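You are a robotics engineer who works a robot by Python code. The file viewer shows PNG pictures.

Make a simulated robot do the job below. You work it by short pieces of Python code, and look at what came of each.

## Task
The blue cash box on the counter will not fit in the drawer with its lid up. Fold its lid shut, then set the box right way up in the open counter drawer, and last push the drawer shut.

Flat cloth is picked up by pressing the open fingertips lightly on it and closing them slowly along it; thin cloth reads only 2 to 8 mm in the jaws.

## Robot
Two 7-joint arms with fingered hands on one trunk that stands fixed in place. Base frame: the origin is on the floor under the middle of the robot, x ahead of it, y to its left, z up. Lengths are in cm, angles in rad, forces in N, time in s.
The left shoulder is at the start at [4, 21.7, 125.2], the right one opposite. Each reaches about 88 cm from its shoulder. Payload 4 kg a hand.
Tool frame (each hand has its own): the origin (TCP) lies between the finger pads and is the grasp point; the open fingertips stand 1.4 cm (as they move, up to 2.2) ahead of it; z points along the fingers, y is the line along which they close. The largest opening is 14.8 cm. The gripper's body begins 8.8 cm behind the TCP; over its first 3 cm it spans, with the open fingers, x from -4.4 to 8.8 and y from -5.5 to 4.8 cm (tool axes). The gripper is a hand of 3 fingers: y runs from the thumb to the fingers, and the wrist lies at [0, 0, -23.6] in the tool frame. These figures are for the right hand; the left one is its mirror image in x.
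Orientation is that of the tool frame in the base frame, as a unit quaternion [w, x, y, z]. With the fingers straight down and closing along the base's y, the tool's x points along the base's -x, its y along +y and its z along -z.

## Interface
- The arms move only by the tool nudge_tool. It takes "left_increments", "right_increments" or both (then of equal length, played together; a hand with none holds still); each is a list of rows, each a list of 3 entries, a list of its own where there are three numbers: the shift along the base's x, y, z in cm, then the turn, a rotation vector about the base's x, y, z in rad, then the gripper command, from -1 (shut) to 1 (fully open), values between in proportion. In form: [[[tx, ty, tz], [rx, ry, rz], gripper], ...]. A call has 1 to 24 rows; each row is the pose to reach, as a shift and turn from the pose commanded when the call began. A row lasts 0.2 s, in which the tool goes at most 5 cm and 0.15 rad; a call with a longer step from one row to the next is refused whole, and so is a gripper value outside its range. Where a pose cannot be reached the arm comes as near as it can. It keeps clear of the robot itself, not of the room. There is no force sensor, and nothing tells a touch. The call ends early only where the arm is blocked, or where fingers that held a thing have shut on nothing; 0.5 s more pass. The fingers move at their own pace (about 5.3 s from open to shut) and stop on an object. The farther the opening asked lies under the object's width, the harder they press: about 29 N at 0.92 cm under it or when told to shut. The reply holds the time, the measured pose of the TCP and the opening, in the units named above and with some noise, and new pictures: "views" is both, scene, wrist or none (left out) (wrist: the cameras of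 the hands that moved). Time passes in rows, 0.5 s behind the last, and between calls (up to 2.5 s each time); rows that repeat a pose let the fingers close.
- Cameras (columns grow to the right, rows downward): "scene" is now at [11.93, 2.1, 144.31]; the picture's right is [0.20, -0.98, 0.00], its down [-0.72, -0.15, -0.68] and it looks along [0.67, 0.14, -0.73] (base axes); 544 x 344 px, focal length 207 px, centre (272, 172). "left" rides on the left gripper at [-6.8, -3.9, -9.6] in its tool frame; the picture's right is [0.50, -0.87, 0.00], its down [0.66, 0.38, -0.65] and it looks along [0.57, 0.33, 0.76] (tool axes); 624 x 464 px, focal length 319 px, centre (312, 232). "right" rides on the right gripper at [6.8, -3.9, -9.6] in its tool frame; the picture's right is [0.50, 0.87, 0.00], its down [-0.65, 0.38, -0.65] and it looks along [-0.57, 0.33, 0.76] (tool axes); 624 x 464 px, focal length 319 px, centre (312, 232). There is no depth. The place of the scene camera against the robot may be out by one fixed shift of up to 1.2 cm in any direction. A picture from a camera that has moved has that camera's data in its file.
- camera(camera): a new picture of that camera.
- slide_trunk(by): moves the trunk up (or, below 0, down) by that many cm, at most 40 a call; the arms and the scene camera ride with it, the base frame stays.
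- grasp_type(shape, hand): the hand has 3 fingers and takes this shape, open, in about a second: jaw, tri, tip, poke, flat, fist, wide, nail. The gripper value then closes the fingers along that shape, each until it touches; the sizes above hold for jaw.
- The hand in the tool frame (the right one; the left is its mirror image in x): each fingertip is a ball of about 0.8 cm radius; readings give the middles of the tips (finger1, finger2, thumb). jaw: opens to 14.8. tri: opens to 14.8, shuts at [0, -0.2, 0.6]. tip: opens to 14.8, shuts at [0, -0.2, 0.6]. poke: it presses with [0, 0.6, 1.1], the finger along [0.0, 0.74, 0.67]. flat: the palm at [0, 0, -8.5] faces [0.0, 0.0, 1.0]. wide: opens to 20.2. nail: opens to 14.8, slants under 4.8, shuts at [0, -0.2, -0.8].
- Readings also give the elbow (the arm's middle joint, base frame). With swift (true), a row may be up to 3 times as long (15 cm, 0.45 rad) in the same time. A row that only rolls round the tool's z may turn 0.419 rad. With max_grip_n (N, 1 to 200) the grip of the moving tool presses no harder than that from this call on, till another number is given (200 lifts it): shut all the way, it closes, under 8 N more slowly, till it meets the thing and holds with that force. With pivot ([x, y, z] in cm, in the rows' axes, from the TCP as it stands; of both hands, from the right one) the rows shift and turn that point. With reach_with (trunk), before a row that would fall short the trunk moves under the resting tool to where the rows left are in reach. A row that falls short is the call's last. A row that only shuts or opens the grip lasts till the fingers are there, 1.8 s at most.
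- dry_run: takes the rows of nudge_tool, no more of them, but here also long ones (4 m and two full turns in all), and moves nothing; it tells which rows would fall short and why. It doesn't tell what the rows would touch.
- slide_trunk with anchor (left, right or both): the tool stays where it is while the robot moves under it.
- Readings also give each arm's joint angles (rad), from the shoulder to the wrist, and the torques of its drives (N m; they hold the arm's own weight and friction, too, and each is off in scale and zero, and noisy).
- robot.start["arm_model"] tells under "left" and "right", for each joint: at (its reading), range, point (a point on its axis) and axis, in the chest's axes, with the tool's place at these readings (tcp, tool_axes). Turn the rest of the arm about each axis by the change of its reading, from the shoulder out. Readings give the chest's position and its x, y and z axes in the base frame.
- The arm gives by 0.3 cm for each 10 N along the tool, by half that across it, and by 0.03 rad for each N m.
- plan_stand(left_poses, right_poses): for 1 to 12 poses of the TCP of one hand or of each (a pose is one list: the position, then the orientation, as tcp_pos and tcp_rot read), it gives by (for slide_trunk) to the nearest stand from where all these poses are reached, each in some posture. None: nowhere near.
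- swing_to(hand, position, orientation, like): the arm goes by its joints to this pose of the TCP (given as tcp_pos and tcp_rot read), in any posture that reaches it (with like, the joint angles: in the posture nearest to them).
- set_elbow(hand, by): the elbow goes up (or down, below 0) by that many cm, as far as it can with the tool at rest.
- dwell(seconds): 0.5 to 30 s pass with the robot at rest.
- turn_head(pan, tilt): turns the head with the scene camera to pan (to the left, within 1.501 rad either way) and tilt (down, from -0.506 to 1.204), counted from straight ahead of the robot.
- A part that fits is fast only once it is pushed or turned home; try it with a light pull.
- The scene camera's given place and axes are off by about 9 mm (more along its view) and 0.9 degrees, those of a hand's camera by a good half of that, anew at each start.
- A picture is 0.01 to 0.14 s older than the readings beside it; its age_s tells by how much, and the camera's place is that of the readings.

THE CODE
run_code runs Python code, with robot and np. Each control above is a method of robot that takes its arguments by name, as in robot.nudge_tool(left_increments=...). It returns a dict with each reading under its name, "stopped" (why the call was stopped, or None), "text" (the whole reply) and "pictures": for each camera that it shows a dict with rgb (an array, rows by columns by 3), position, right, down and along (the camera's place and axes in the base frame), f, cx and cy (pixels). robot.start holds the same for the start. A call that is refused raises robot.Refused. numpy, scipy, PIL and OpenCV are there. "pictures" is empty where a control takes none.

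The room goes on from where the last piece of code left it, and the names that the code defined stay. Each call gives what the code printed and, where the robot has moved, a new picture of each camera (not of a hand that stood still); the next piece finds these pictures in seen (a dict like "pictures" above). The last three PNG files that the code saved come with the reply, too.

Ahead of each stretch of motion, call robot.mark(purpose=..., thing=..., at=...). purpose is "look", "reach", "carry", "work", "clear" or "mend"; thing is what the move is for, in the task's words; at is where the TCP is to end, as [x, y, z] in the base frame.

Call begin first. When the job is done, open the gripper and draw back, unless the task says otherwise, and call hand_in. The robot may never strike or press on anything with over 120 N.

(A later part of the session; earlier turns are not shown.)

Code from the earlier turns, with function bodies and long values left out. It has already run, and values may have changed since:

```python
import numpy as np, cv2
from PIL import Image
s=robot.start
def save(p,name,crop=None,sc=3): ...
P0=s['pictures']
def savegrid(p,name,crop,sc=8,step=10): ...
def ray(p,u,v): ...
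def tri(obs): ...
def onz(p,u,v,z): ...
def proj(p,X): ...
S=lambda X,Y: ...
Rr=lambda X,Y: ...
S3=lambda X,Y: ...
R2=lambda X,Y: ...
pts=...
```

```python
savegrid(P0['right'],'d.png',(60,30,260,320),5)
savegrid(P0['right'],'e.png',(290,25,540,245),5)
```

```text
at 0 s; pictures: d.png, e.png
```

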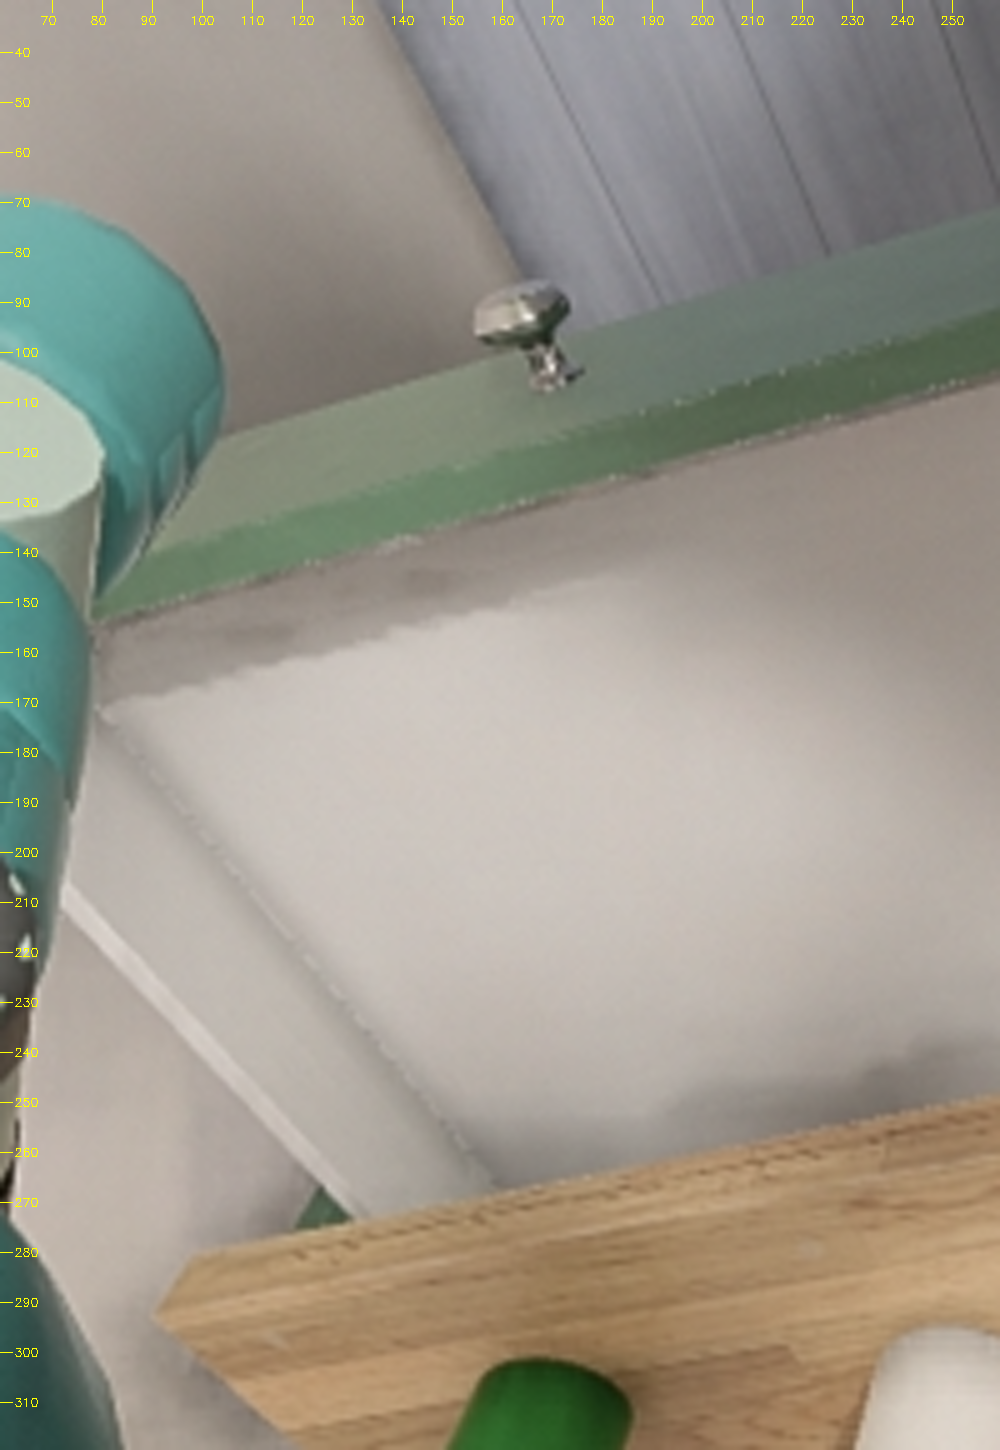

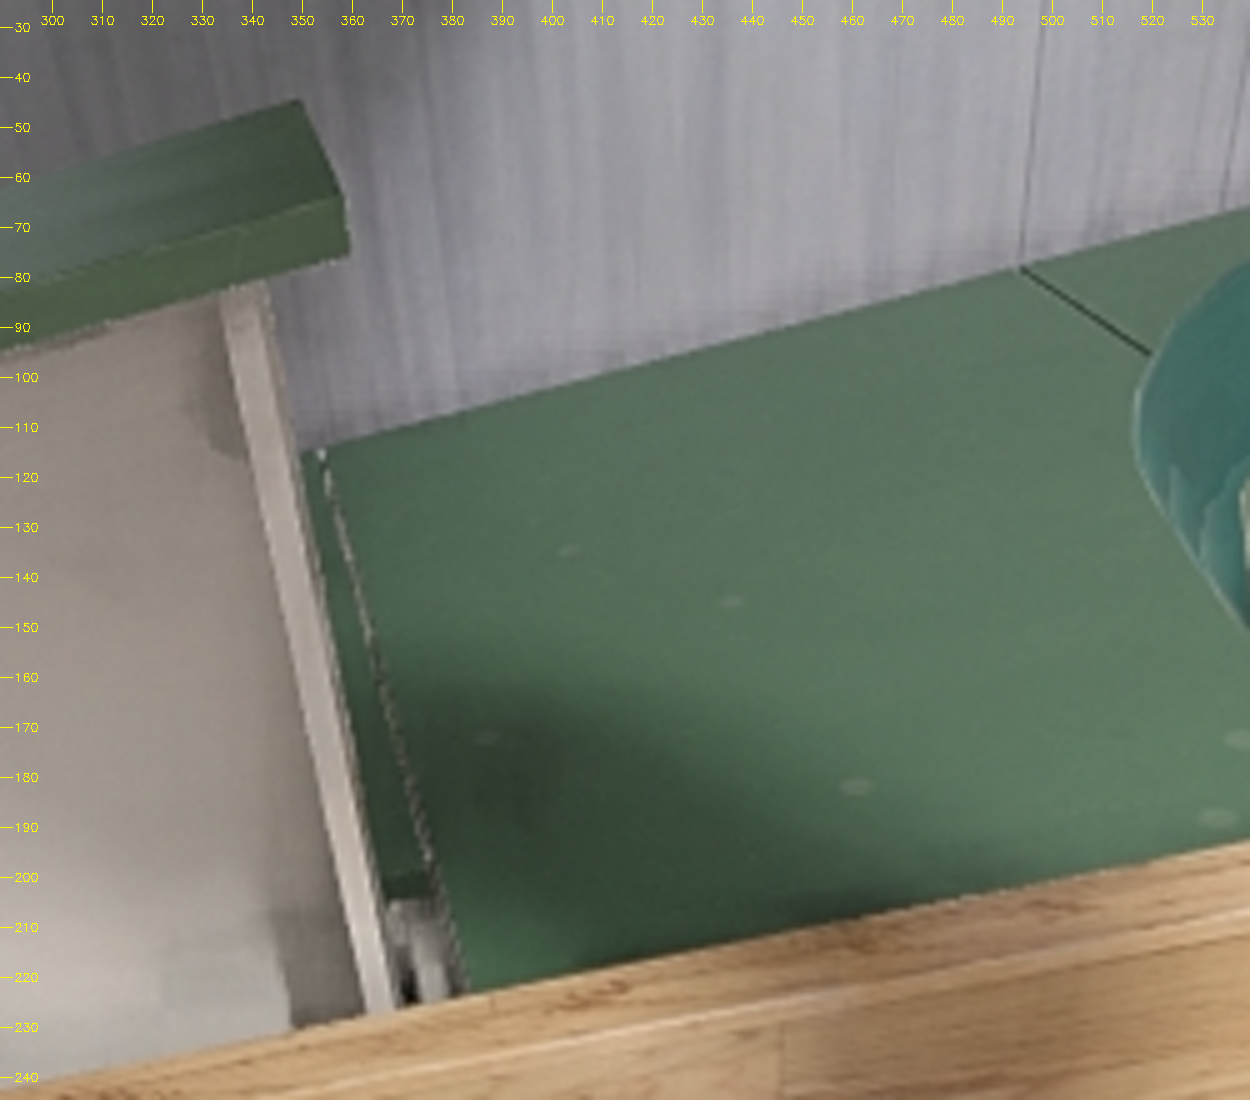

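```python
from scipy.optimize import least_squares
from scipy.spatial.transform import Rotation as Rot
def corr(p,c):
    B=np.array([p['right'],p['down'],p['along']]).T
    B2=B@Rot.from_rotvec(c[3:]).as_matrix()
    q=dict(p);q['position']=np.array(p['position'])+B@c[:3];q['right'],q['down'],q['along']=B2.T
    return q
Sa=lambda X,Y:(X/7,165+Y/7); Lb=lambda X,Y:(60+X/6,60+Y/6); Sc=lambda X,Y:(210+X/6,110+Y/6)
Rd=lambda X,Y:(60+X/5,30+Y/5); Re=lambda X,Y:(290+X/5,25+Y/5)
VIEWS={'s0':('scene',P0['scene']),'r0':('right',P0['right']),'l0':('left',P0['left'])}
OBS=[] # (name,view,(u,v),sigma)
for k,v in pts.items():
    if k in('knob','frontTL'):continue
    sg=0.4 if k[:4] in('coin','lock','rivL','rivR') else 0.9
    OBS+= [(k,'s0',v[0],sg),(k,'r0',v[1],sg)]
OBS+=[('rimFL','l0',(30+372/5,176/5),.9),
('knob','s0',Sc(914,696),.6),('knob','r0',Rd(522,314),.6),
('knobbase','s0',Sc(880,663),.8),('knobbase','r0',Rd(556,380),.8),
('fTLo','s0',Sc(405,948),.8),('fTLo','r0',Re(343,193),.5),
('fTLi','s0',Sc(383,918),.8),('fTLi','r0',Re(350,255),.5),
('fBLo','s0',Sc(405,1040),1.2),('fBLo','r0',Re(301,99),.5),
('fTRo','s0',Sc(1268,352),.6),('fTRi','s0',Sc(1247,337),.6),
('gap1','s0',Sa(1100,1030),.5),('gap1','r0',Re(1019,267),.5),('gap1','l0',Lb(1099,130),1),
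('gap2','s0',Sc(204,893),.7),('gap2','r0',Re(321,448),.7),
('spotA','s0',Sa(916,594),.5),('spotA','r0',Re(1243,740),.7),
('spotB','s0',Sa(943,508),.5),('spotB','r0',Re(1216,818),.5),
('ccorner','s0',Sc(923,60),1),('ccorner','r0',Rd(152,1318),.6),
('k1','s0',Sa(686,772),.6),('k1','l0',Lb(940,472),.6),
('k2','s0',Sa(436,899),.6),('k2','l0',Lb(924,680),.6),
('spg','s0',Sa(330,295),1),('spg','l0',Lb(240,679),1),
('spgb','s0',Sa(388,330),1),('spgb','l0',Lb(287,628),1),
('spotC','s0',Sa(246,722),.6),('spotC','l0',Lb(851,828),.6),
('spotD','s0',Sa(376,620),.8),('spotD','l0',Lb(790,722),.6),
('plank','s0',Sa(750,500),1),('plank','l0',Lb(890,385),1),
]
# line observations: (line name, view, (u,v), sigma)
LOBS=[('cedge','s0',Sa(0,850),.6),('cedge','s0',Sa(950,412),.5),('cedge','s0',Sc(60,462),.6),('cedge','r0',Re(1230,918),.5),('cedge','r0',Re(500,1072),.5),('cedge','l0',Lb(912,150),.6),
('cedgeB','s0',Sa(10,925),.5),('cedgeB','s0',Sa(1255,338),.5),('cedgeB','s0',Sc(620,238),.6),('cedgeB','r0',Re(1245,840),.5),('cedgeB','r0',Re(470,992),.5),('cedgeB','r0',Rd(200,1253),.5),
('gap1v','s0',Sa(445,722),.5),('gap1v','r0',Re(1150,354),.5),('gap1v','l0',Lb(945,422),.5),
('gap2v','s0',Sc(125,640),.6),('gap2v','r0',Re(430,860),.6),
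('RtopI','s0',Sc(835,160),.7),('RtopI','s0',Sc(1160,384),.7),('RtopI','r0',Rd(68,884),.6),('RtopI','r0',Rd(372,1214),.6),
('Rbot','s0',Sc(830,250),.8),('Rbot','s0',Sc(1055,408),.8),('Rbot','r0',Rd(110,725),.7),('Rbot','r0',Rd(500,1188),.7),
('LtopI','s0',Sc(160,458),.6),('LtopI','s0',Sc(440,862),.7),('LtopI','r0',Re(220,315),.6),('LtopI','r0',Re(366,1012),.6),
('ftopI','r0',Rd(110,620),.5),('ftopI','r0',Rd(990,384),.5),
('fbotO','r0',Rd(230,436),.6),('fbotO','s0',Sc(1130,523),.8),
('wallfloor','s0',Sc(820,755),1),('wallfloor','s0',Sc(1180,1135),1),('wallfloor','r0',Rd(378,0),1),('wallfloor','r0',Rd(520,275),1),
]
def Rq(q): return Rot.from_quat([q[1],q[2],q[3],q[0]])
def tipsW(r,h): return np.array(r[h+'_tcp_pos'])+Rq(r[h+'_tcp_rot']).apply(r[h+'_fingertips'])
for h in('left','right'):
    for t in tipsW(s,h): print(h,t,proj(P0['scene'],t),proj(P0[h],t))
G0=dict(bx=56,by=42,byaw=0.35,zc=90,L=25,W=15,H=7,Wl=15,ang=1.9,
 cyaw=0.6,ce=58,ct=3,df=30,ft=1.9,dl=-12,dr=-62,fzt=85,fzb=72,dzs=83,dzf=75,dli=-15,dri=-60,door=61,wall=-70)
def model(g):
    M={};Ln={}
    a=np.array([np.cos(g['byaw']),np.sin(g['byaw']),0]);b=np.array([-a[1],a[0],0]);z=np.array([0,0,1.])
    c=np.array([g['bx'],g['by'],g['zc']])
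    for n,sb in(('L',1),('R',-1)):
        M['rimF'+n]=c-a*g['W']/2+sb*b*g['L']/2+z*g['H'];M['rimB'+n]=c+a*g['W']/2+sb*b*g['L']/2+z*g['H']
        M['botF'+n]=c-a*g['W']/2+sb*b*g['L']/2+z*0.15
        M['lidT'+n]=M['rimB'+n]+g['Wl']*(-a*np.cos(g['ang'])+z*np.sin(g['ang']))
    n=np.array([np.cos(g['cyaw']),np.sin(g['cyaw']),0]);t=np.array([-n[1],n[0],0])
    C=lambda u,v,w:n*u+t*v+z*w
    M['fTLo']=C(g['df'],g['dl'],g['fzt']);M['fTLi']=C(g['df']+g['ft'],g['dl'],g['fzt']);M['fBLo']=C(g['df'],g['dl'],g['fzb'])
    M['fTRo']=C(g['df'],g['dr'],g['fzt']);M['fTRi']=C(g['df']+g['ft'],g['dr'],g['fzt'])
    Ln['cedge']=(C(g['ce'],0,g['zc']-.1),t);Ln['cedgeB']=(C(g['ce'],0,g['zc']-g['ct']),t)
    Ln['RtopI']=(C(0,g['dri'],g['dzs']),n);Ln['Rbot']=(C(0,g['dri'],g['dzf']),n);Ln['LtopI']=(C(0,g['dli'],g['dzs']),n)
    Ln['ftopI']=(M['fTLi'],t);Ln['fbotO']=(M['fBLo'],t);Ln['ftopO']=(M['fTLo'],t);Ln['wallfloor']=(C(0,g['wall'],0),n)
    return M,Ln,n,t
EXTRA=[]
def solve(verbose=True):
    M,_,_,_=model(G0)
    free=sorted({o[0] for o in OBS if o[0] not in M and o[0] not in FIX})
    X0=[tri([(VIEWS[v][1],*uv) for k,v,uv,_ in OBS if k==f])[0] for f in free]
    gk=list(G0); vk=list(VIEWS)
    x0=np.r_[np.zeros(18),[G0[k] for k in gk],np.zeros(6*len(vk)),np.ravel(X0)]
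    def unpack(x):
        cc=dict(zip(['scene','right','left'],x[:18].reshape(3,6)));g=dict(zip(gk,x[18:18+len(gk)]))
        i=18+len(gk);vn=dict(zip(vk,x[i:i+6*len(vk)].reshape(-1,6)))
        M,Ln,n,t=model(g);M.update(FIX);M.update(zip(free,x[i+6*len(vk):].reshape(-1,3)))
        return cc,g,M,Ln,n,t,vn
    def res(x,lab=None):
        cc,g,M,Ln,n,t,vn=unpack(x);V={k:corr(p,cc[c]+vn[k]) for k,(c,p) in VIEWS.items()}
        z=np.array([0,0,1.]);Ln['gap1v']=(M['gap1'],z);Ln['gap2v']=(M['gap2'],z)
        r=[]
        for k,v,uv,sg in OBS:
            e=(proj(V[v],M[k])-uv)/sg;r+=list(e)
            if lab is not None and np.abs(e).max()>1.8:lab.append((k,v,e))
        for k,v,uv,sg in LOBS:
            o,d=ray(V[v],*uv);N=np.cross(Ln[k][0]-o,Ln[k][1]);N/=np.linalg.norm(N)
            p=V[v];e=(N@d)/(d@p['along'])*p['f']/np.hypot(N@p['right'],N@p['down'])/sg;r.append(e)
            if lab is not None and abs(e)>1.8:lab.append((k,v,e))
        r+=list(cc['scene']/[.8,.8,1.,.011,.011,.011])+list(cc['right']/[.3,.3,.45,.006,.006,.006])+list(cc['left']/[.3,.3,.45,.006,.006,.006])
        for k in vk:r+=list(vn[k]/[.08,.08,.08,.003,.003,.003])
        for k in('coin1','coin2','coin3','coin4'):r.append((M[k][2]-g['zc']-.4)/.15)
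        for k in('spotC','spotD','plank','ccorner','spgb'):r.append((M[k][2]-g['zc'])/.15)
        r.append((M['spoonend'][2]-g['zc']-.4)/.4)
        r.append((M['ccorner']@n-g['ce'])/.2)
        for k in('gap1','gap2','spotA','spotB'):r.append((M[k]@n-g['door'])/.15)
        r+=[(M['gap1'][2]-M['gap2'][2])/.2,(M['k1'][2]-M['k2'][2])/.1,((M['k1']-M['k2'])@n)/.1,(M['knobbase']@n-g['df'])/.15,(M['knob'][2]-M['knobbase'][2])/.1,(M['knob']@t-(g['dl']+g['dr'])/2)/.2,(M['knobbase']@t-(g['dl']+g['dr'])/2)/.2,(g['dl']-g['dli']-g['dri']+g['dr'])/.15,(M['gap2']@t-g['dl']-.15)/.3]
        for f in EXTRA:r+=f(g,M,n,t)
        return np.array(r)
    sol=least_squares(res,x0,loss='soft_l1',f_scale=1.5,x_scale='jac')
    lab=[];res(sol.x,lab);cc,g,M,Ln,n,t,vn=unpack(sol.x)
    sd=np.sqrt(np.diag(np.linalg.pinv(sol.jac.T@sol.jac)))
    if verbose:
        print('cost',sol.cost,len(sol.fun),len(x0));print(lab)
        for k in cc:print(k,cc[k][:3],np.degrees(cc[k][3:]))
        print({k:(round(float(g[k]),3),round(float(e),2)) for k,e in zip(gk,sd[18:])})
        for k in M:print(k,M[k],'nt',round(M[k]@n,1),round(M[k]@t,1))
    return cc,g,M
FIX={}
cc,g,M=solve()
```

```text
left [ 39.01  36.07 133.9 ] [80.84 52.88] [ 95.89 112.23]
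left [ 24.75  36.04 133.91] [-34.87 100.71] [317.45 329.93]
left [ 31.93  23.9  133.87] [121.36  81.18] [539.34 113.46]
right [ 24.13   2.48 128.73] [293.68 190.65] [540.71 110.86]
right [ 38.36   2.4  128.61] [307.39 112.44] [314.76 325.61]
right [ 31.24  -9.91 128.69] [414.69 158.26] [ 94.65 110.77]
cost 41.61928887806164 269 150
[('botFL', 's0', array([-3.05,  0.98])), ('botFL', 'r0', array([ 5.11, -0.08])), ('botFR', 's0', array([1.91, 0.75])), ('lidTR', 'r0', array([ 1.84, -0.27])), ('cedge', 's0', np.float64(-2.312397208665029)), ('cedge', 'r0', np.float64(5.591035977842633)), ('ftopI', 'r0', np.float64(3.540499175600472))]
scene [-1.19 -0.6   0.01] [ 0.39 -0.46  0.07]
right [-0.03 -0.21  0.24] [ 0.16 -0.02 -0.06]
left [ 0.04  0.06 -0.37] [-0.05  0.04  0.07]
{'bx': (58.122, 0.55), 'by': (47.038, 0.68), 'byaw': (0.383, 0.01), 'zc': (90.247, 0.84), 'L': (25.139, 0.39), 'W': (16.482, 0.36), 'H': (5.148, 0.23), 'Wl': (17.748, 0.3), 'ang': (1.866, 0.02), 'cyaw': (0.782, 0.0), 'ce': (58.643, 0.54), 'ct': (4.318, 0.14), 'df': (26.705, 0.37), 'ft': (1.819, 0.09), 'dl': (-17.743, 0.32), 'dr': (-86.146, 1.32), 'fzt': (85.758, 1.02), 'fzb': (71.678, 1.36), 'dzs': (82.594, 1.09), 'dzf': (74.815, 1.23), 'dli': (-22.096, 0.34), 'dri': (-81.792, 1.24), 'door': (62.822, 0.76), 'wall': (-90.031, 0.57)}
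rimFL [45.78 55.62 95.4 ] nt 71.7 7.2
rimBL [61.07 61.78 95.4 ] nt 86.9 0.8
botFL [45.78 55.62 90.4 ] nt 71.7 7.2
lidTL [ 65.86  63.7  112.38] nt 91.6 -1.2
rimFR [55.17 32.3  95.4 ] nt 61.9 -16.0
rimBR [70.46 38.46 95.4 ] nt 77.1 -22.4
botFR [55.17 32.3  90.4 ] nt 61.9 -16.0
lidTR [ 75.25  40.38 112.38] nt 81.9 -24.4
fTLo [31.45  6.22 85.76] nt 26.7 -17.7
fTLi [32.74  7.51 85.76] nt 28.5 -17.7
fBLo [31.45  6.22 71.68] nt 26.7 -17.7
fTRo [ 79.65 -42.32  85.76] nt 26.7 -86.1
fTRi [ 80.94 -41.04  85.76] nt 28.5 -86.1
ccorner [103.79 -21.43  90.2 ] nt 58.6 -88.3
coin1 [55.73 48.21 90.66] nt 73.5 -5.1
coin2 [57.38 44.49 90.64] nt 72.1 -8.9
coin3 [60.22 45.6  90.63] nt 74.9 -10.1
coin4 [58.69 49.4  90.65] nt 76.5 -6.3
gap1 [20.27 68.77 12.66] nt 62.8 34.5
gap2 [56.85 31.87 12.63] nt 62.8 -17.4
greencap [ 83.18  69.88 112.32] nt 108.3 -9.0
hingeL [62.62 55.87 96.34] nt 83.8 -4.5
hingeR [68.88 43.89 95.49] nt 79.8 -17.4
k1 [21.78 63.71 72.75] nt 60.3 29.9
k2 [14.98 70.55 72.75] nt 60.3 39.5
kettleknob [117.07  23.07 113.61] nt 99.3 -66.1
knob [ 53.77 -19.79  78.51] nt 24.2 -51.9
knobbase [ 55.54 -18.09  78.51] nt 26.7 -52.0
lock [50.   43.82 93.35] nt 66.4 -4.1
plank [28.77 54.48 90.24] nt 58.8 18.4
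rivL [ 68.74  57.02 103.52] nt 89.0 -8.0
rivR [ 72.71  47.18 103.44] nt 84.8 -17.7
spg [32.29 76.38 93.04] nt 76.7 31.5
spgb [32.37 76.11 90.25] nt 76.6 31.2
spoon [83.56 28.56 89.67] nt 79.4 -38.6
spoonend [74.02 18.79 90.61] nt 65.8 -38.8
spotA [31.03 57.9  74.05] nt 62.8 19.2
spotB [33.59 55.34 79.2 ] nt 62.8 15.6
spotC [17.67 66.17 90.22] nt 59.2 34.5
spotD [21.81 65.01 90.2 ] nt 61.3 30.8
tabL [ 69.39  55.06 113.11] nt 88.0 -9.8
tabR [ 72.5   49.11 112.84] nt 86.0 -16.2
yellowcap [ 94.12  57.87 110.95] nt 107.6 -25.2
at 0 s; pictures: none, as the robot has not moved
```

```python
from scipy.spatial.transform import Slerp
from scipy.interpolate import PchipInterpolator, CubicSpline
Z=np.array([0,0,1.])
CMD={h:[np.array(s[h+'_tcp_pos']),Rq(s[h+'_tcp_rot']),1.0] for h in('left','right')}
def quat(R): q=R.as_quat();return [float(q[3]),*map(float,q[:3])]
def ori(yaw,tilt):
    # tool y heads to 'yaw' (fingers on that side), tool z leans that way by 'tilt' from straight down
    a=np.array([np.cos(yaw),np.sin(yaw),0]);z=a*np.sin(tilt)-Z*np.cos(tilt);y=a*np.cos(tilt)+Z*np.sin(tilt)
    return Rot.from_matrix(np.array([np.cross(y,z),y,z]).T)
def rows_of(h,poses,start=None):
    p0,R0,_=start or CMD[h]
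    return [[(p-p0).tolist(),(R*R0.inv()).as_rotvec().tolist(),float(np.clip(gr,-1,1))] for p,R,gr in poses]
def path(h,way,n,start=None,ease=0.7):
    W=[start or CMD[h]]+[[np.array(p,float),R,gr] for p,R,gr in way]
    d=[max(np.linalg.norm(B[0]-A[0])/5,(B[1]*A[1].inv()).magnitude()/.15,1e-3) for A,B in zip(W,W[1:])]
    T=np.r_[0,np.cumsum(d)]/sum(d);T[-1]=1
    P=PchipInterpolator(T,np.array([w[0] for w in W]));SL=Slerp(T,Rot.concatenate([w[1] for w in W]))
    u=np.arange(1,n+1)/n;u=np.clip((1-ease)*u+ease*(3*u*u-2*u**3),0,1)
    return [[P(x),SL(x),float(np.interp(x,T,[w[2] for w in W]))] for x in u]
def steps(h,poses):
    W=[CMD[h]]+poses
    return max(np.linalg.norm(B[0]-A[0]) for A,B in zip(W,W[1:])),max((B[1]*A[1].inv()).magnitude() for A,B in zip(W,W[1:]))
def report(r,h):
    print('stopped',r['stopped'],'clock',r['clock'],'chest',r['chest position'])
    print(h,'tcp',r[h+'_tcp_pos'],'cmd',CMD[h][0],'rot err',(Rq(r[h+'_tcp_rot'])*CMD[h][1].inv()).as_rotvec().round(3).tolist(),'w',r[h+'_gripper_width'])
    print(' tips',r[h+'_fingertips'],'\n q',r[h+'_joint angles'],'\n tau',r[h+'_joint torques'],'elbow',r[h+'_elbow'])
def go(h,poses,**kw):
    r=robot.nudge_tool(**{h+'_increments':rows_of(h,poses)},**kw)
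    CMD[h]=list(poses[-1]);report(r,h)
    if r['stopped']:print(r['text'])
    return r
def dry(h,poses): print(robot.dry_run(**{h+'_increments':rows_of(h,poses)})['text'])
D=np.radians
yaw=g['byaw'];a=np.array([np.cos(yaw),np.sin(yaw),0]);b=np.array([-a[1],a[0],0])
Hg=np.array([66,50.2,96.])
W1=[np.array([48,40,128.]),ori(yaw,D(15)),1]
ps=path('left',[W1],12);print(steps('left',ps))
ps2=[[Hg+a*0+Z*21,ori(yaw,D(30)),1],[Hg+a*6.5+Z*18,ori(yaw,D(35)),1],[Hg+a*6.5+Z*13,ori(yaw,D(35)),1],[Hg+a*0+Z*15,ori(yaw,D(33)),1],[Hg-a*9+Z*14,ori(yaw,D(40)),1],[Hg-a*16+Z*6,ori(yaw,D(55)),1],[Hg-a*19+Z*5,ori(yaw,D(55)),1],[Hg-a*9+Z*12,ori(yaw,D(0)),1],[Hg-a*9+Z*4,ori(yaw,D(0)),1]]
dry('left',ps+ps2)
sc=corr(P0['scene'],cc['scene']);rc=corr(P0['right'],cc['right'])
n=np.array([np.cos(g['cyaw']),np.sin(g['cyaw']),0]);t=np.array([-n[1],n[0],0])
w=onz(rc,503,367,90.3);print('wall',w,w@n)
for uv in((37,37),(262,8)):
    o,d=ray(sc,*uv);print('bracket',o+d*(w@n-o@n)/(d@n))
```

```text
(np.float64(2.1355551146793967), 0.1357497847829023)
left hand would fall short: row 18, 19, 20, 21 (row 18: joint 5 at its end (1 is at the shoulder); short by 4.2 cm and 0.105 rad; another posture of the arm reaches the last pose; with reach_with the robot looks for a place from which the rows are in reach)
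left fingertips at the last pose, as now bent (base frame): [[64.1, 41.8, 99.5], [58.8, 55.0, 99.5], [50.0, 43.8, 99.5]]
wall [78.87 94.15 90.3 ] 122.30322485147431
bracket [ 75.35  97.69 125.35]
bracket [137.85  34.75 125.46]
at 0 s; pictures: scene
```

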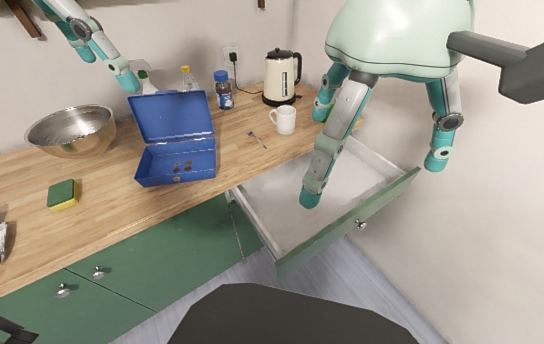

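```python
AM=s['arm_model']
def fk(h,q,chest=np.array([0.44,0.04,125.07])):
    m=AM[h];R=np.eye(3);p=np.zeros(3);P=[];Ax=[]
    for i in range(7):
        pt=np.array(m['point'][i]);ax=np.array(m['axis'][i]);ax=ax/np.linalg.norm(ax)
        P.append(R@pt+p+chest);Ax.append(R@ax)
        Ri=cv2.Rodrigues(ax*(q[i]-m['at'][i]))[0]
        p=p+R@(pt-Ri@pt);R=R@Ri
    return R@np.array(m['tcp'])+p+chest,R@np.array(m['tool_axes']).T,np.array(P),np.array(Ax)
def ik(h,p,R,q0,dz=0,it=80):
    q=np.array(q0,float);lo,hi=np.array(AM[h]['range']).T;ch=np.array([0.44,0.04,125.07+dz]);Rm=R.as_matrix()
    for _ in range(it):
        x,Rx,P,Ax=fk(h,q,ch);e=np.r_[(p-x)/30,cv2.Rodrigues(Rm@Rx.T)[0].ravel()]
        if np.linalg.norm(e)<1e-4:break
        J=np.r_[np.cross(Ax,x-P).T/30,Ax.T]
        for _k in range(3):
            dq=J.T@np.linalg.solve(J@J.T+1e-3*np.eye(6),e)
            bad=((q<=lo+1e-6)&(dq<0))|((q>=hi-1e-6)&(dq>0))
            if not bad.any():break
            J[:,bad]=0
        q=np.clip(q+dq*min(1,.2/max(np.abs(dq).max(),1e-9)),lo,hi)
    return q,np.linalg.norm(e),P
def sim(h,way,q,start=None,dz=0):
    cur=start or CMD[h]
    for w in way:
        for p,R,_ in path(h,[w],10,cur,0):q,e,P=ik(h,p,R,q,dz)
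        print(w[0],'q',q,'e %.3f'%e,'elb',P[3]);cur=w
    return q
q=sim('left',[W1]+ps2,s['left_joint angles'])
```

```text
[ 48.  40. 128.] q [-0.4   2.31  0.6   1.63 -1.61  1.71 -2.83] e 0.000 elb [ 16.26  47.37 148.12]
[ 66.   50.2 117. ] q [-0.95  2.34  0.73  1.12 -1.64  1.18 -2.87] e 0.000 elb [ 27.19  46.29 139.11]
[ 72.03  52.63 114.  ] q [-1.15  2.46  0.73  0.79 -1.44  1.   -3.  ] e 0.002 elb [ 31.96  43.   135.3 ]
[ 72.03  52.63 109.  ] q [-1.15  2.54  0.39  0.83 -1.04  0.75 -2.99] e 0.000 elb [ 33.15  41.39 135.23]
[ 66.   50.2 111. ] q [-0.87  2.51  0.19  1.26 -1.15  0.63 -2.7 ] e 0.000 elb [ 28.78  42.53 142.21]
[ 57.65  46.84 110.  ] q [-0.62  2.5  -0.02  1.84 -2.16  0.45 -1.54] e 0.000 elb [ 23.48  43.34 147.31]
[ 51.16  44.22 102.  ] q [-0.85  1.87  0.49  2.15 -2.86  1.14 -1.8 ] e 0.165 elb [ 14.07  56.57 129.05]
[ 48.38  43.1  101.  ] q [-0.94  1.77  0.63  2.22 -2.86  1.2  -1.92] e 0.194 elb [ 12.16  57.22 127.07]
[ 57.65  46.84 108.  ] q [-1.12  2.28  0.9   1.18 -1.72  1.63 -3.  ] e 0.101 elb [ 27.89  46.77 136.9 ]
[ 57.65  46.84 100.  ] q [-1.15  2.39  0.57  1.15 -1.33  1.28 -3.  ] e 0.053 elb [ 30.36  45.36 134.26]
at 0 s; pictures: none, as the robot has not moved
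```

```python
rng=np.random.default_rng(0)
def sols(h,p,R,dz=0,N=60):
    lo,hi=np.array(AM[h]['range']).T;out=[]
    for _ in range(N):
        q,e,P=ik(h,np.array(p,float),R,rng.uniform(lo,hi),dz,150)
        if e<2e-3 and all(np.abs(q-o[0]).max()>0.35 for o in out):out.append((q,np.minimum(q-lo,hi-q).min(),P[3]))
    return sorted(out,key=lambda o:(o[0][5]>0,o[2][2]))
for nm,w in(('W1',W1),('lid',ps2[2]),('low',ps2[6]),('top',ps2[8]),('drawer',[np.array([57,4,85.]),ori(g['cyaw'],0)])):
    print(nm)
    for q,m,e in sols('left',w[0],w[1]):print('  ',q,'m %.2f'%m,e)
```

```text
W1
   [ 1.78 -0.24  0.99  1.63 -0.32 -2.84  0.25] m 0.03 [ 39.    15.42 134.27]
   [ 1.96  1.01 -1.28  1.63  2.82 -2.78  2.22] m 0.04 [ 23.92  50.9  134.41]
   [-0.97  2.12  1.55  1.63  2.64 -2.44  1.92] m 0.18 [ 21.84  51.16 137.37]
   [ 2.41  1.   -1.96  1.63  2.56 -2.15  1.7 ] m 0.30 [ 19.6   50.69 141.02]
   [-0.47  2.25  0.75  1.63  2.55 -1.82  1.45] m 0.31 [ 17.07  48.66 146.1 ]
   [ 2.4  -0.3   1.94  1.63 -1.71 -1.55 -0.34] m 0.10 [ 28.88  13.25 150.81]
   [-0.3   2.45  0.34  1.63  2.65 -1.49  1.16] m 0.12 [ 15.18  44.13 151.81]
   [ 2.75 -0.02  2.57  1.63 -2.53 -1.11  0.02] m 0.00 [ 20.09  22.53 158.11]
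   [ 2.01  1.02 -1.35  1.63 -2.65  2.68  3.  ] m 0.00 [ 23.42  51.02 135.09]
   [-1.13  2.13  1.79  1.63 -2.65  2.68  3.  ] m 0.00 [ 23.42  51.02 135.09]
   [ 1.82 -0.26  1.06  1.63  0.42  2.63  1.03] m 0.14 [ 38.42  14.51 135.71]
   [ 2.3   1.02 -1.78  1.63 -2.21  2.28 -3.  ] m 0.00 [ 20.64  51.02 139.25]
   [-0.82  2.13  1.32  1.63 -2.18  2.25 -2.98] m 0.02 [ 20.38  50.96 139.68]
   [ 2.01 -0.33  1.36  1.63  0.58  2.16  1.4 ] m 0.07 [ 35.77  12.37 141.03]
   [ 2.6   0.93 -2.26  1.63 -1.84  1.92 -2.86] m 0.14 [ 17.79  49.48 144.49]
   [-0.41  2.3   0.63  1.63 -1.63  1.73 -2.83] m 0.17 [ 16.42  47.67 147.7 ]
   [ 2.48 -0.27  2.07  1.63  0.46  1.44  2.  ] m 0.13 [ 27.13  14.37 152.71]
   [-0.26  2.57  0.17  1.63 -1.14  1.34 -2.91] m 0.00 [ 14.83  40.97 154.32]
lid
   [ 1.23  0.48 -0.03  0.83  0.74 -1.78  0.59] m 0.80 [ 35.59  38.35 117.18]
   [ 1.26  0.61 -0.4   0.83  1.02 -1.7   0.71] m 0.80 [ 34.04  41.49 118.54]
   [ 1.36  0.19  0.82  0.83 -0.1  -1.66  0.13] m 0.59 [ 39.15  30.45 119.74]
   [ 1.6   0.8  -1.52  0.83  1.63 -1.28  0.83] m 0.80 [ 31.7   45.53 126.36]
   [ 1.79  0.77 -2.03  0.83  1.9  -1.07  0.79] m 0.54 [ 31.75  44.96 130.25]
   [ 1.84  0.15  2.17  0.83 -1.64 -0.92 -0.36] m 0.39 [ 38.89  29.4  133.31]
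   [-1.14  2.57  0.3   0.83  2.6  -0.71  0.48] m 0.00 [ 33.46  40.68 135.71]
   [ 1.95  0.26  2.56  0.83 -2.21 -0.72 -0.25] m 0.00 [ 37.31  32.43 135.98]
   [1.27 0.3  0.45 0.83 2.34 1.77 2.39] m 0.53 [ 37.76  33.68 117.58]
   [ 1.33  0.7  -0.73  0.83 -2.86  1.59  2.98] m 0.00 [ 32.96  43.54 120.54]
   [1.47 0.11 1.17 0.83 1.78 1.5  2.2 ] m 0.51 [ 39.96  28.34 122.91]
   [1.67 0.08 1.7  0.83 1.42 1.2  2.19] m 0.48 [ 40.02  27.55 128.57]
   [ 1.73  0.79 -1.85  0.83 -1.97  1.15 -2.95] m 0.05 [ 31.65  45.33 128.88]
   [ 1.93  0.69 -2.45  0.83 -1.41  0.88 -2.92] m 0.08 [ 32.35  43.31 133.36]
   [1.92 0.21 2.42 0.83 0.75 0.78 2.42] m 0.15 [ 37.93  31.2  135.19]
   [-1.15  2.54  0.39  0.83 -1.04  0.75 -2.99] m 0.00 [ 33.15  41.39 135.23]
low
   [ 0.37  0.    0.6   2.33  0.76 -2.11  0.45] m 0.18 [19.58 23.35 92.06]
   [ 0.59 -0.24  0.89  2.33  0.63 -2.09  0.03] m 0.16 [25.75 15.18 96.37]
   [ 0.82 -0.37  1.16  2.33  0.51 -2.03 -0.32] m 0.03 [ 30.51  10.79 102.25]
   [ 0.14  1.06 -0.23  2.33  0.82 -1.73  1.63] m 0.18 [  9.65  53.13 107.49]
   [ 1.1   1.38 -1.48  2.33  0.71 -1.53  2.07] m 0.18 [ 13.12  56.79 121.01]
   [ 1.59  1.36 -2.03  2.33  0.68 -1.49  2.18] m 0.18 [ 14.44  56.66 124.12]
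   [-1.15  1.87  0.62  2.33  0.63 -1.44  2.34] m 0.00 [ 16.49  55.88 128.13]
   [ 2.02  1.26 -2.57  2.33  0.62 -1.44  2.35] m 0.00 [ 16.74  55.74 128.59]
   [ 1.83 -0.19  2.32  2.33  0.19 -1.59 -1.77] m 0.18 [ 39.57  16.72 132.69]
   [ 2.01  0.03  2.56  2.33  0.19 -1.47 -2.17] m 0.01 [ 38.    24.08 138.69]
   [-0.87  2.37 -0.04  2.33  0.42 -1.34  2.99] m 0.01 [ 25.93  47.08 139.71]
   [0.16 0.46 0.25 2.33 2.68 2.   2.84] m 0.16 [12.04 38.44 93.67]
   [ 0.1   0.92 -0.08  2.33  2.86  1.8  -2.78] m 0.00 [  9.42  50.53 103.43]
   [ 0.87 -0.39  1.21  2.33  2.29  2.02  1.41] m 0.01 [ 31.33  10.22 103.53]
   [-0.88  2.2   0.1   2.33  2.86  1.36 -1.14] m 0.00 [ 22.69  50.87 136.78]
   [2.02 0.03 2.56 2.33 2.48 1.47 0.12] m 0.00 [ 37.98  24.14 138.73]
top
   [ 1.06  0.58 -0.2   1.01  1.8  -2.85  1.5 ] m 0.01 [ 32.49  41.06 112.88]
   [ 1.15  0.2   0.63  1.01  0.69 -2.81  0.89] m 0.06 [ 37.39  30.69 113.11]
   [ 1.22  0.79 -0.84  1.01  1.94 -2.31  1.3 ] m 0.55 [ 30.33  45.97 117.82]
   [ 1.43  0.02  1.33  1.01 -0.6  -2.1   0.1 ] m 0.42 [ 40.22  25.19 120.76]
   [ 1.71  0.85 -1.95  1.01  2.3  -1.67  1.01] m 0.56 [ 30.05  47.21 127.82]
   [ 1.77  0.07  2.08  1.01 -1.6  -1.49 -0.14] m 0.47 [ 39.88  26.57 130.88]
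   [ 1.87  0.78 -2.35  1.01  2.5  -1.46  0.86] m 0.21 [ 30.86  45.71 131.39]
   [ 1.9   0.17  2.43  1.01 -2.08 -1.27 -0.07] m 0.13 [ 38.48  29.76 134.57]
   [-1.15  2.5   0.35  1.01  2.83 -1.26  0.63] m 0.00 [ 32.49  42.49 134.89]
   [1.14 0.22 0.59 1.01 1.34 2.85 1.52] m 0.01 [ 37.19  31.1  112.87]
   [ 1.1   0.67 -0.43  1.01  2.8   2.63  2.38] m 0.06 [ 31.51  43.23 114.38]
   [ 1.23  0.8  -0.86  1.01 -2.86  2.29  2.76] m 0.00 [ 30.27  46.1  118.05]
   [ 1.44  0.87 -1.36  1.01 -2.35  1.98  3.  ] m 0.00 [ 29.74  47.51 122.53]
   [1.62 0.01 1.75 1.01 0.89 1.74 1.98] m 0.42 [ 40.48  25.01 126.58]
   [1.79 0.08 2.14 1.01 0.63 1.45 2.18] m 0.42 [ 39.68  27.02 131.62]
   [1.94 0.23 2.57 1.01 0.2  1.21 2.47] m 0.00 [ 37.79  31.3  135.58]
drawer
   [ 0.79 -0.2  -0.29  1.09  1.03 -2.45  2.1 ] m 0.20 [ 31.52  13.59 102.3 ]
   [ 0.77 -0.37  0.04  1.09  0.61 -2.4   1.83] m 0.04 [ 30.05   8.62 102.85]
   [ 0.93  0.03 -0.81  1.09  1.45 -2.23  2.28] m 0.43 [ 34.67  20.42 105.12]
   [ 1.24  0.16 -1.52  1.09  1.8  -1.71  2.25] m 0.56 [ 38.64  24.46 113.52]
   [ 1.66 -0.04 -2.52  1.09  2.49 -0.96  1.86] m 0.05 [ 40.51  18.2  126.07]
   [ 1.12  0.14 -1.27  1.09 -2.68  1.9  -2.08] m 0.19 [ 37.41  23.84 110.24]
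   [ 1.35  0.15 -1.76  1.09 -2.11  1.52 -1.83] m 0.56 [ 39.6   24.24 116.82]
   [ 1.55  0.07 -2.2   1.09 -1.59  1.18 -1.74] m 0.36 [ 40.59  21.64 122.7 ]
   [ 1.67 -0.06 -2.56  1.09 -1.09  0.93 -1.81] m 0.00 [ 40.44  17.63 126.46]
at 0 s; pictures: none, as the robot has not moved
```

```python
q0=np.array(s['left_joint angles']);p0=np.array(s['left_tcp_pos'])
def swingdev(h,q0,q1):
    X=np.array([fk(h,q0+(q1-q0)*u)[0] for u in np.linspace(0,1,21)])
    d=X[-1]-X[0];u=np.clip((X-X[0])@d/(d@d),0,1)
    return np.linalg.norm(X-X[0]-u[:,None]*d,axis=1).max(),min(X[0,2],X[-1,2])-X[:,2].min(),X
out=[]
for p in([48,40,126],[54,45,120],[60,48,120]):
  for tl in(15,35,50):
    for q,m,e in sols('left',p,ori(yaw,D(tl)),N=40):
        if q[1]<1.5 and m>0.1:
            dv,sk,X=swingdev('left',q0,q);out.append((dv,sk,p,tl,q,m,e))
out.sort(key=lambda o:o[0]+max(0,o[1]-5)*2)
for o in out[:25]:print('%.1f %.1f'%o[:2],*o[2:5],'%.2f'%o[5],o[6])
```

```text
18.4 3.7 [54, 45, 120] 35 [ 1.61  1.17 -1.14  1.85 -2.66  2.07 -2.9 ] 0.11 [ 20.69  54.12 127.13]
19.4 0.0 [60, 48, 120] 50 [ 2.14  1.18 -2.    1.81  1.42 -1.37  1.51] 0.57 [ 18.6   54.22 133.07]
19.9 4.2 [60, 48, 120] 50 [ 1.52  1.18 -1.18  1.81 -2.73  1.69 -2.71] 0.13 [ 20.45  54.3  125.64]
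20.8 0.0 [54, 45, 120] 50 [ 2.03  1.29 -1.77  2.08  1.48 -1.64  1.69] 0.43 [ 16.    55.77 130.48]
20.2 5.4 [54, 45, 120] 50 [ 1.95  1.29 -1.68  2.08 -2.66  1.67 -2.46] 0.20 [ 16.19  55.8  129.77]
21.3 0.0 [48, 40, 126] 50 [ 2.38  1.24 -1.91  2.27  1.79 -1.89  1.94] 0.25 [ 14.88  55.09 135.17]
18.7 6.4 [54, 45, 120] 35 [ 2.26  1.17 -2.01  1.85 -2.29  1.65 -2.59] 0.41 [ 17.78  54.09 134.9 ]
19.7 6.0 [60, 48, 120] 35 [ 1.87  1.09 -1.56  1.55 -2.42  1.74 -2.85] 0.15 [ 22.56  52.6  131.09]
24.8 0.0 [48, 40, 126] 50 [ 1.77  1.23 -1.17  2.27  1.92 -2.23  2.04] 0.25 [ 18.32  55.03 129.35]
25.2 0.0 [48, 40, 126] 35 [ 2.39  1.16 -1.89  2.03  2.11 -1.96  1.82] 0.48 [ 16.53  53.82 137.21]
18.0 8.7 [48, 40, 126] 35 [ 2.58  1.12 -2.16  2.03 -2.18  1.79 -2.51] 0.38 [ 15.05  53.24 139.89]
19.8 8.3 [48, 40, 126] 50 [ 2.26  1.25 -1.76  2.27 -2.6   1.96 -2.46] 0.25 [ 15.53  55.21 133.97]
26.6 0.0 [54, 45, 120] 50 [ 1.11  1.15 -0.6   2.08  1.58 -2.12  1.67] 0.43 [ 19.92  54.17 120.09]
27.4 0.3 [48, 40, 126] 50 [ 1.35  1.1  -0.62  2.27  2.19 -2.71  2.26] 0.15 [ 22.35  53.24 123.78]
28.5 4.0 [60, 48, 120] 15 [ 2.16  0.84 -2.11  1.07  2.35 -1.75  1.07] 0.45 [ 26.76  46.98 138.56]
29.0 0.0 [60, 48, 120] 50 [ 1.14  1.05 -0.61  1.81  1.42 -1.97  1.41] 0.70 [ 23.05  52.31 119.34]
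19.2 10.5 [48, 40, 126] 50 [ 2.79  1.13 -2.45  2.27 -2.39  1.59 -2.19] 0.12 [ 12.16  53.64 140.88]
30.5 0.6 [48, 40, 126] 35 [ 1.64  1.1  -0.92  2.03  2.42 -2.67  2.23] 0.20 [ 22.51  53.02 128.39]
31.9 0.0 [60, 48, 120] 35 [ 1.57  1.06 -1.1   1.55  1.76 -1.98  1.41] 0.89 [ 24.26  52.06 126.69]
35.1 0.8 [54, 45, 120] 15 [ 1.79  1.03 -1.33  1.47  2.3  -2.32  1.63] 0.54 [ 24.68  51.31 130.65]
43.4 1.8 [60, 48, 120] 50 [1.05 0.23 0.42 1.81 1.93 2.59 1.81] 0.27 [ 36.1   30.97 110.18]
43.5 0.1 [60, 48, 120] 50 [0.97 0.48 0.16 1.81 2.27 2.58 2.19] 0.28 [ 32.25  38.94 109.57]
44.0 0.0 [54, 45, 120] 50 [ 1.22 -0.12  0.77  2.08  0.47 -2.63  0.25] 0.24 [ 39.09  19.21 114.79]
45.6 4.9 [60, 48, 120] 15 [1.54 0.12 0.76 1.07 1.04 2.75 1.42] 0.11 [ 40.06  28.11 126.44]
42.8 7.4 [54, 45, 120] 50 [ 1.41 -0.27  1.02  2.08  1.54  2.24  1.27] 0.13 [ 39.7   14.24 121.08]
at 0 s; pictures: none, as the robot has not moved
```

```python
pT=np.array([59,47.3,121.]);RT=ori(yaw,D(47))
qT,e,P=ik('left',pT,RT,[2.2,1.18,-2.05,1.81,1.42,-1.37,1.51]);dv,sk,X=swingdev('left',q0,qT)
print(qT,e,dv,sk,'max n',(X@n).max());print(X[::4])
robot.mark(purpose='reach',thing='lid of the blue cash box',at=pT.tolist())
try:
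    r=robot.swing_to(hand='left',position=pT.tolist(),orientation=quat(RT),like=qT.tolist())
    CMD['left']=[pT,RT,1.0];report(r,'left');print(r['text'])
except robot.Refused as ex: print('refused',ex)
```

```text
[ 2.22  1.16 -2.05  1.8   1.54 -1.42  1.5 ] 7.412755839724035e-06 20.007906528916408 0.0 max n 79.16510843978389
[[ 31.58  31.88 134.87]
 [ 35.82  34.08 138.56]
 [ 42.79  42.18 145.69]
 [ 53.04  51.73 142.13]
 [ 62.04  49.87 129.51]
 [ 59.    47.3  121.  ]]
stopped None clock 6.4 chest [0.52, 0.25, 125.06]
left tcp [59.0, 47.23, 121.06] cmd [ 59.   47.3 121. ] rot err [-0.002, 0.002, -0.002] w 14.78
 tips [[-7.12, 4.06, 0.6], [7.14, 4.06, 0.59], [-0.01, -8.1, 0.66]] 
 q [2.192, 1.169, -1.986, 1.82, 1.552, -1.468, 1.508] 
 tau [10.86, -5.77, 7.99, -0.67, -0.51, 0.16, -0.12] elbow [18.26, 54.15, 134.36]
clock: 6.4
left_tcp_pos: [59.0, 47.23, 121.06]
left_tcp_rot: [0.223, 0.514, 0.76, 0.329]
left_gripper_width: 14.78
left_shape: jaw
left_fingertips: [[-7.12, 4.06, 0.6], [7.14, 4.06, 0.59], [-0.01, -8.1, 0.66]]
left_joint angles: [2.192, 1.169, -1.986, 1.82, 1.552, -1.468, 1.508]
left_joint torques: [10.86, -5.77, 7.99, -0.67, -0.51, 0.16, -0.12]
left_elbow: [18.26, 54.15, 134.36]
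right_tcp_pos: [31.29, -1.69, 129.27]
right_tcp_rot: [-0.003, 0.001, 1.0, -0.001]
right_gripper_width: 14.78
right_shape: jaw
right_fingertips: [[7.16, 4.16, 0.57], [-7.08, 4.1, 0.61], [0.02, -8.22, 0.57]]
right_joint angles: [2.114, 0.26, -1.234, 1.876, -1.735, 2.281, 2.534]
right_joint torques: [13.94, 2.07, 6.03, -3.4, 0.1, -0.09, 0.25]
right_elbow: [34.36, -28.39, 144.45]
trunk travel left (down, up): [-42.1, 8.4]
chest position: [0.52, 0.25, 125.06]
chest axes: [[1.0, 0.0, -0.0039], [0.0, 1.0, -0.0017], [0.0039, 0.0017, 1.0]]
head pan, tilt: [0.201, 0.82]
at 6 s; pictures: scene, left
```

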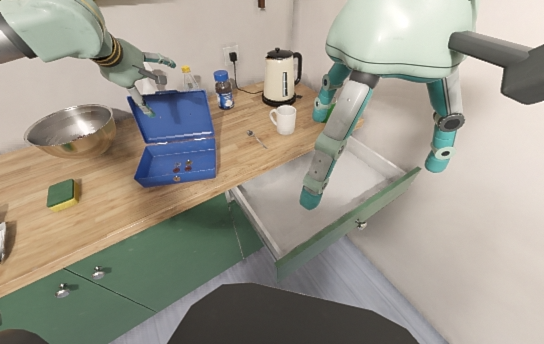

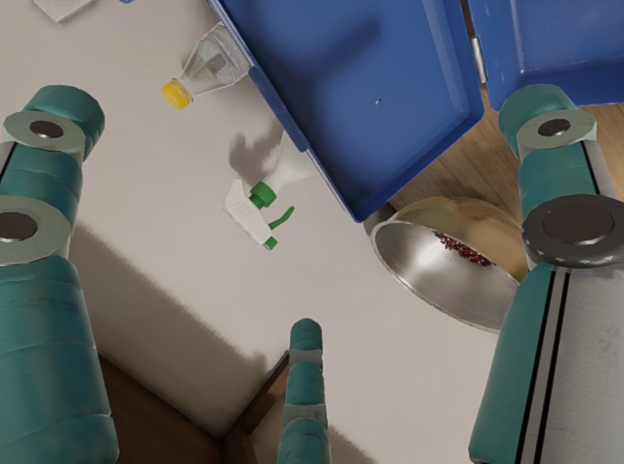

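```python
P1=dict(seen);r1=r
P1['right']=robot.camera(camera='right')['pictures']['right']
savegrid(P1['left'],'a.png',(150,0,530,250),4,20)
savegrid(P1['scene'],'b.png',(90,30,220,150),8)
savegrid(P1['right'],'c.png',(350,230,624,464),4,20)
```

```text
at 6 s; pictures: a.png, b.png, c.png
```

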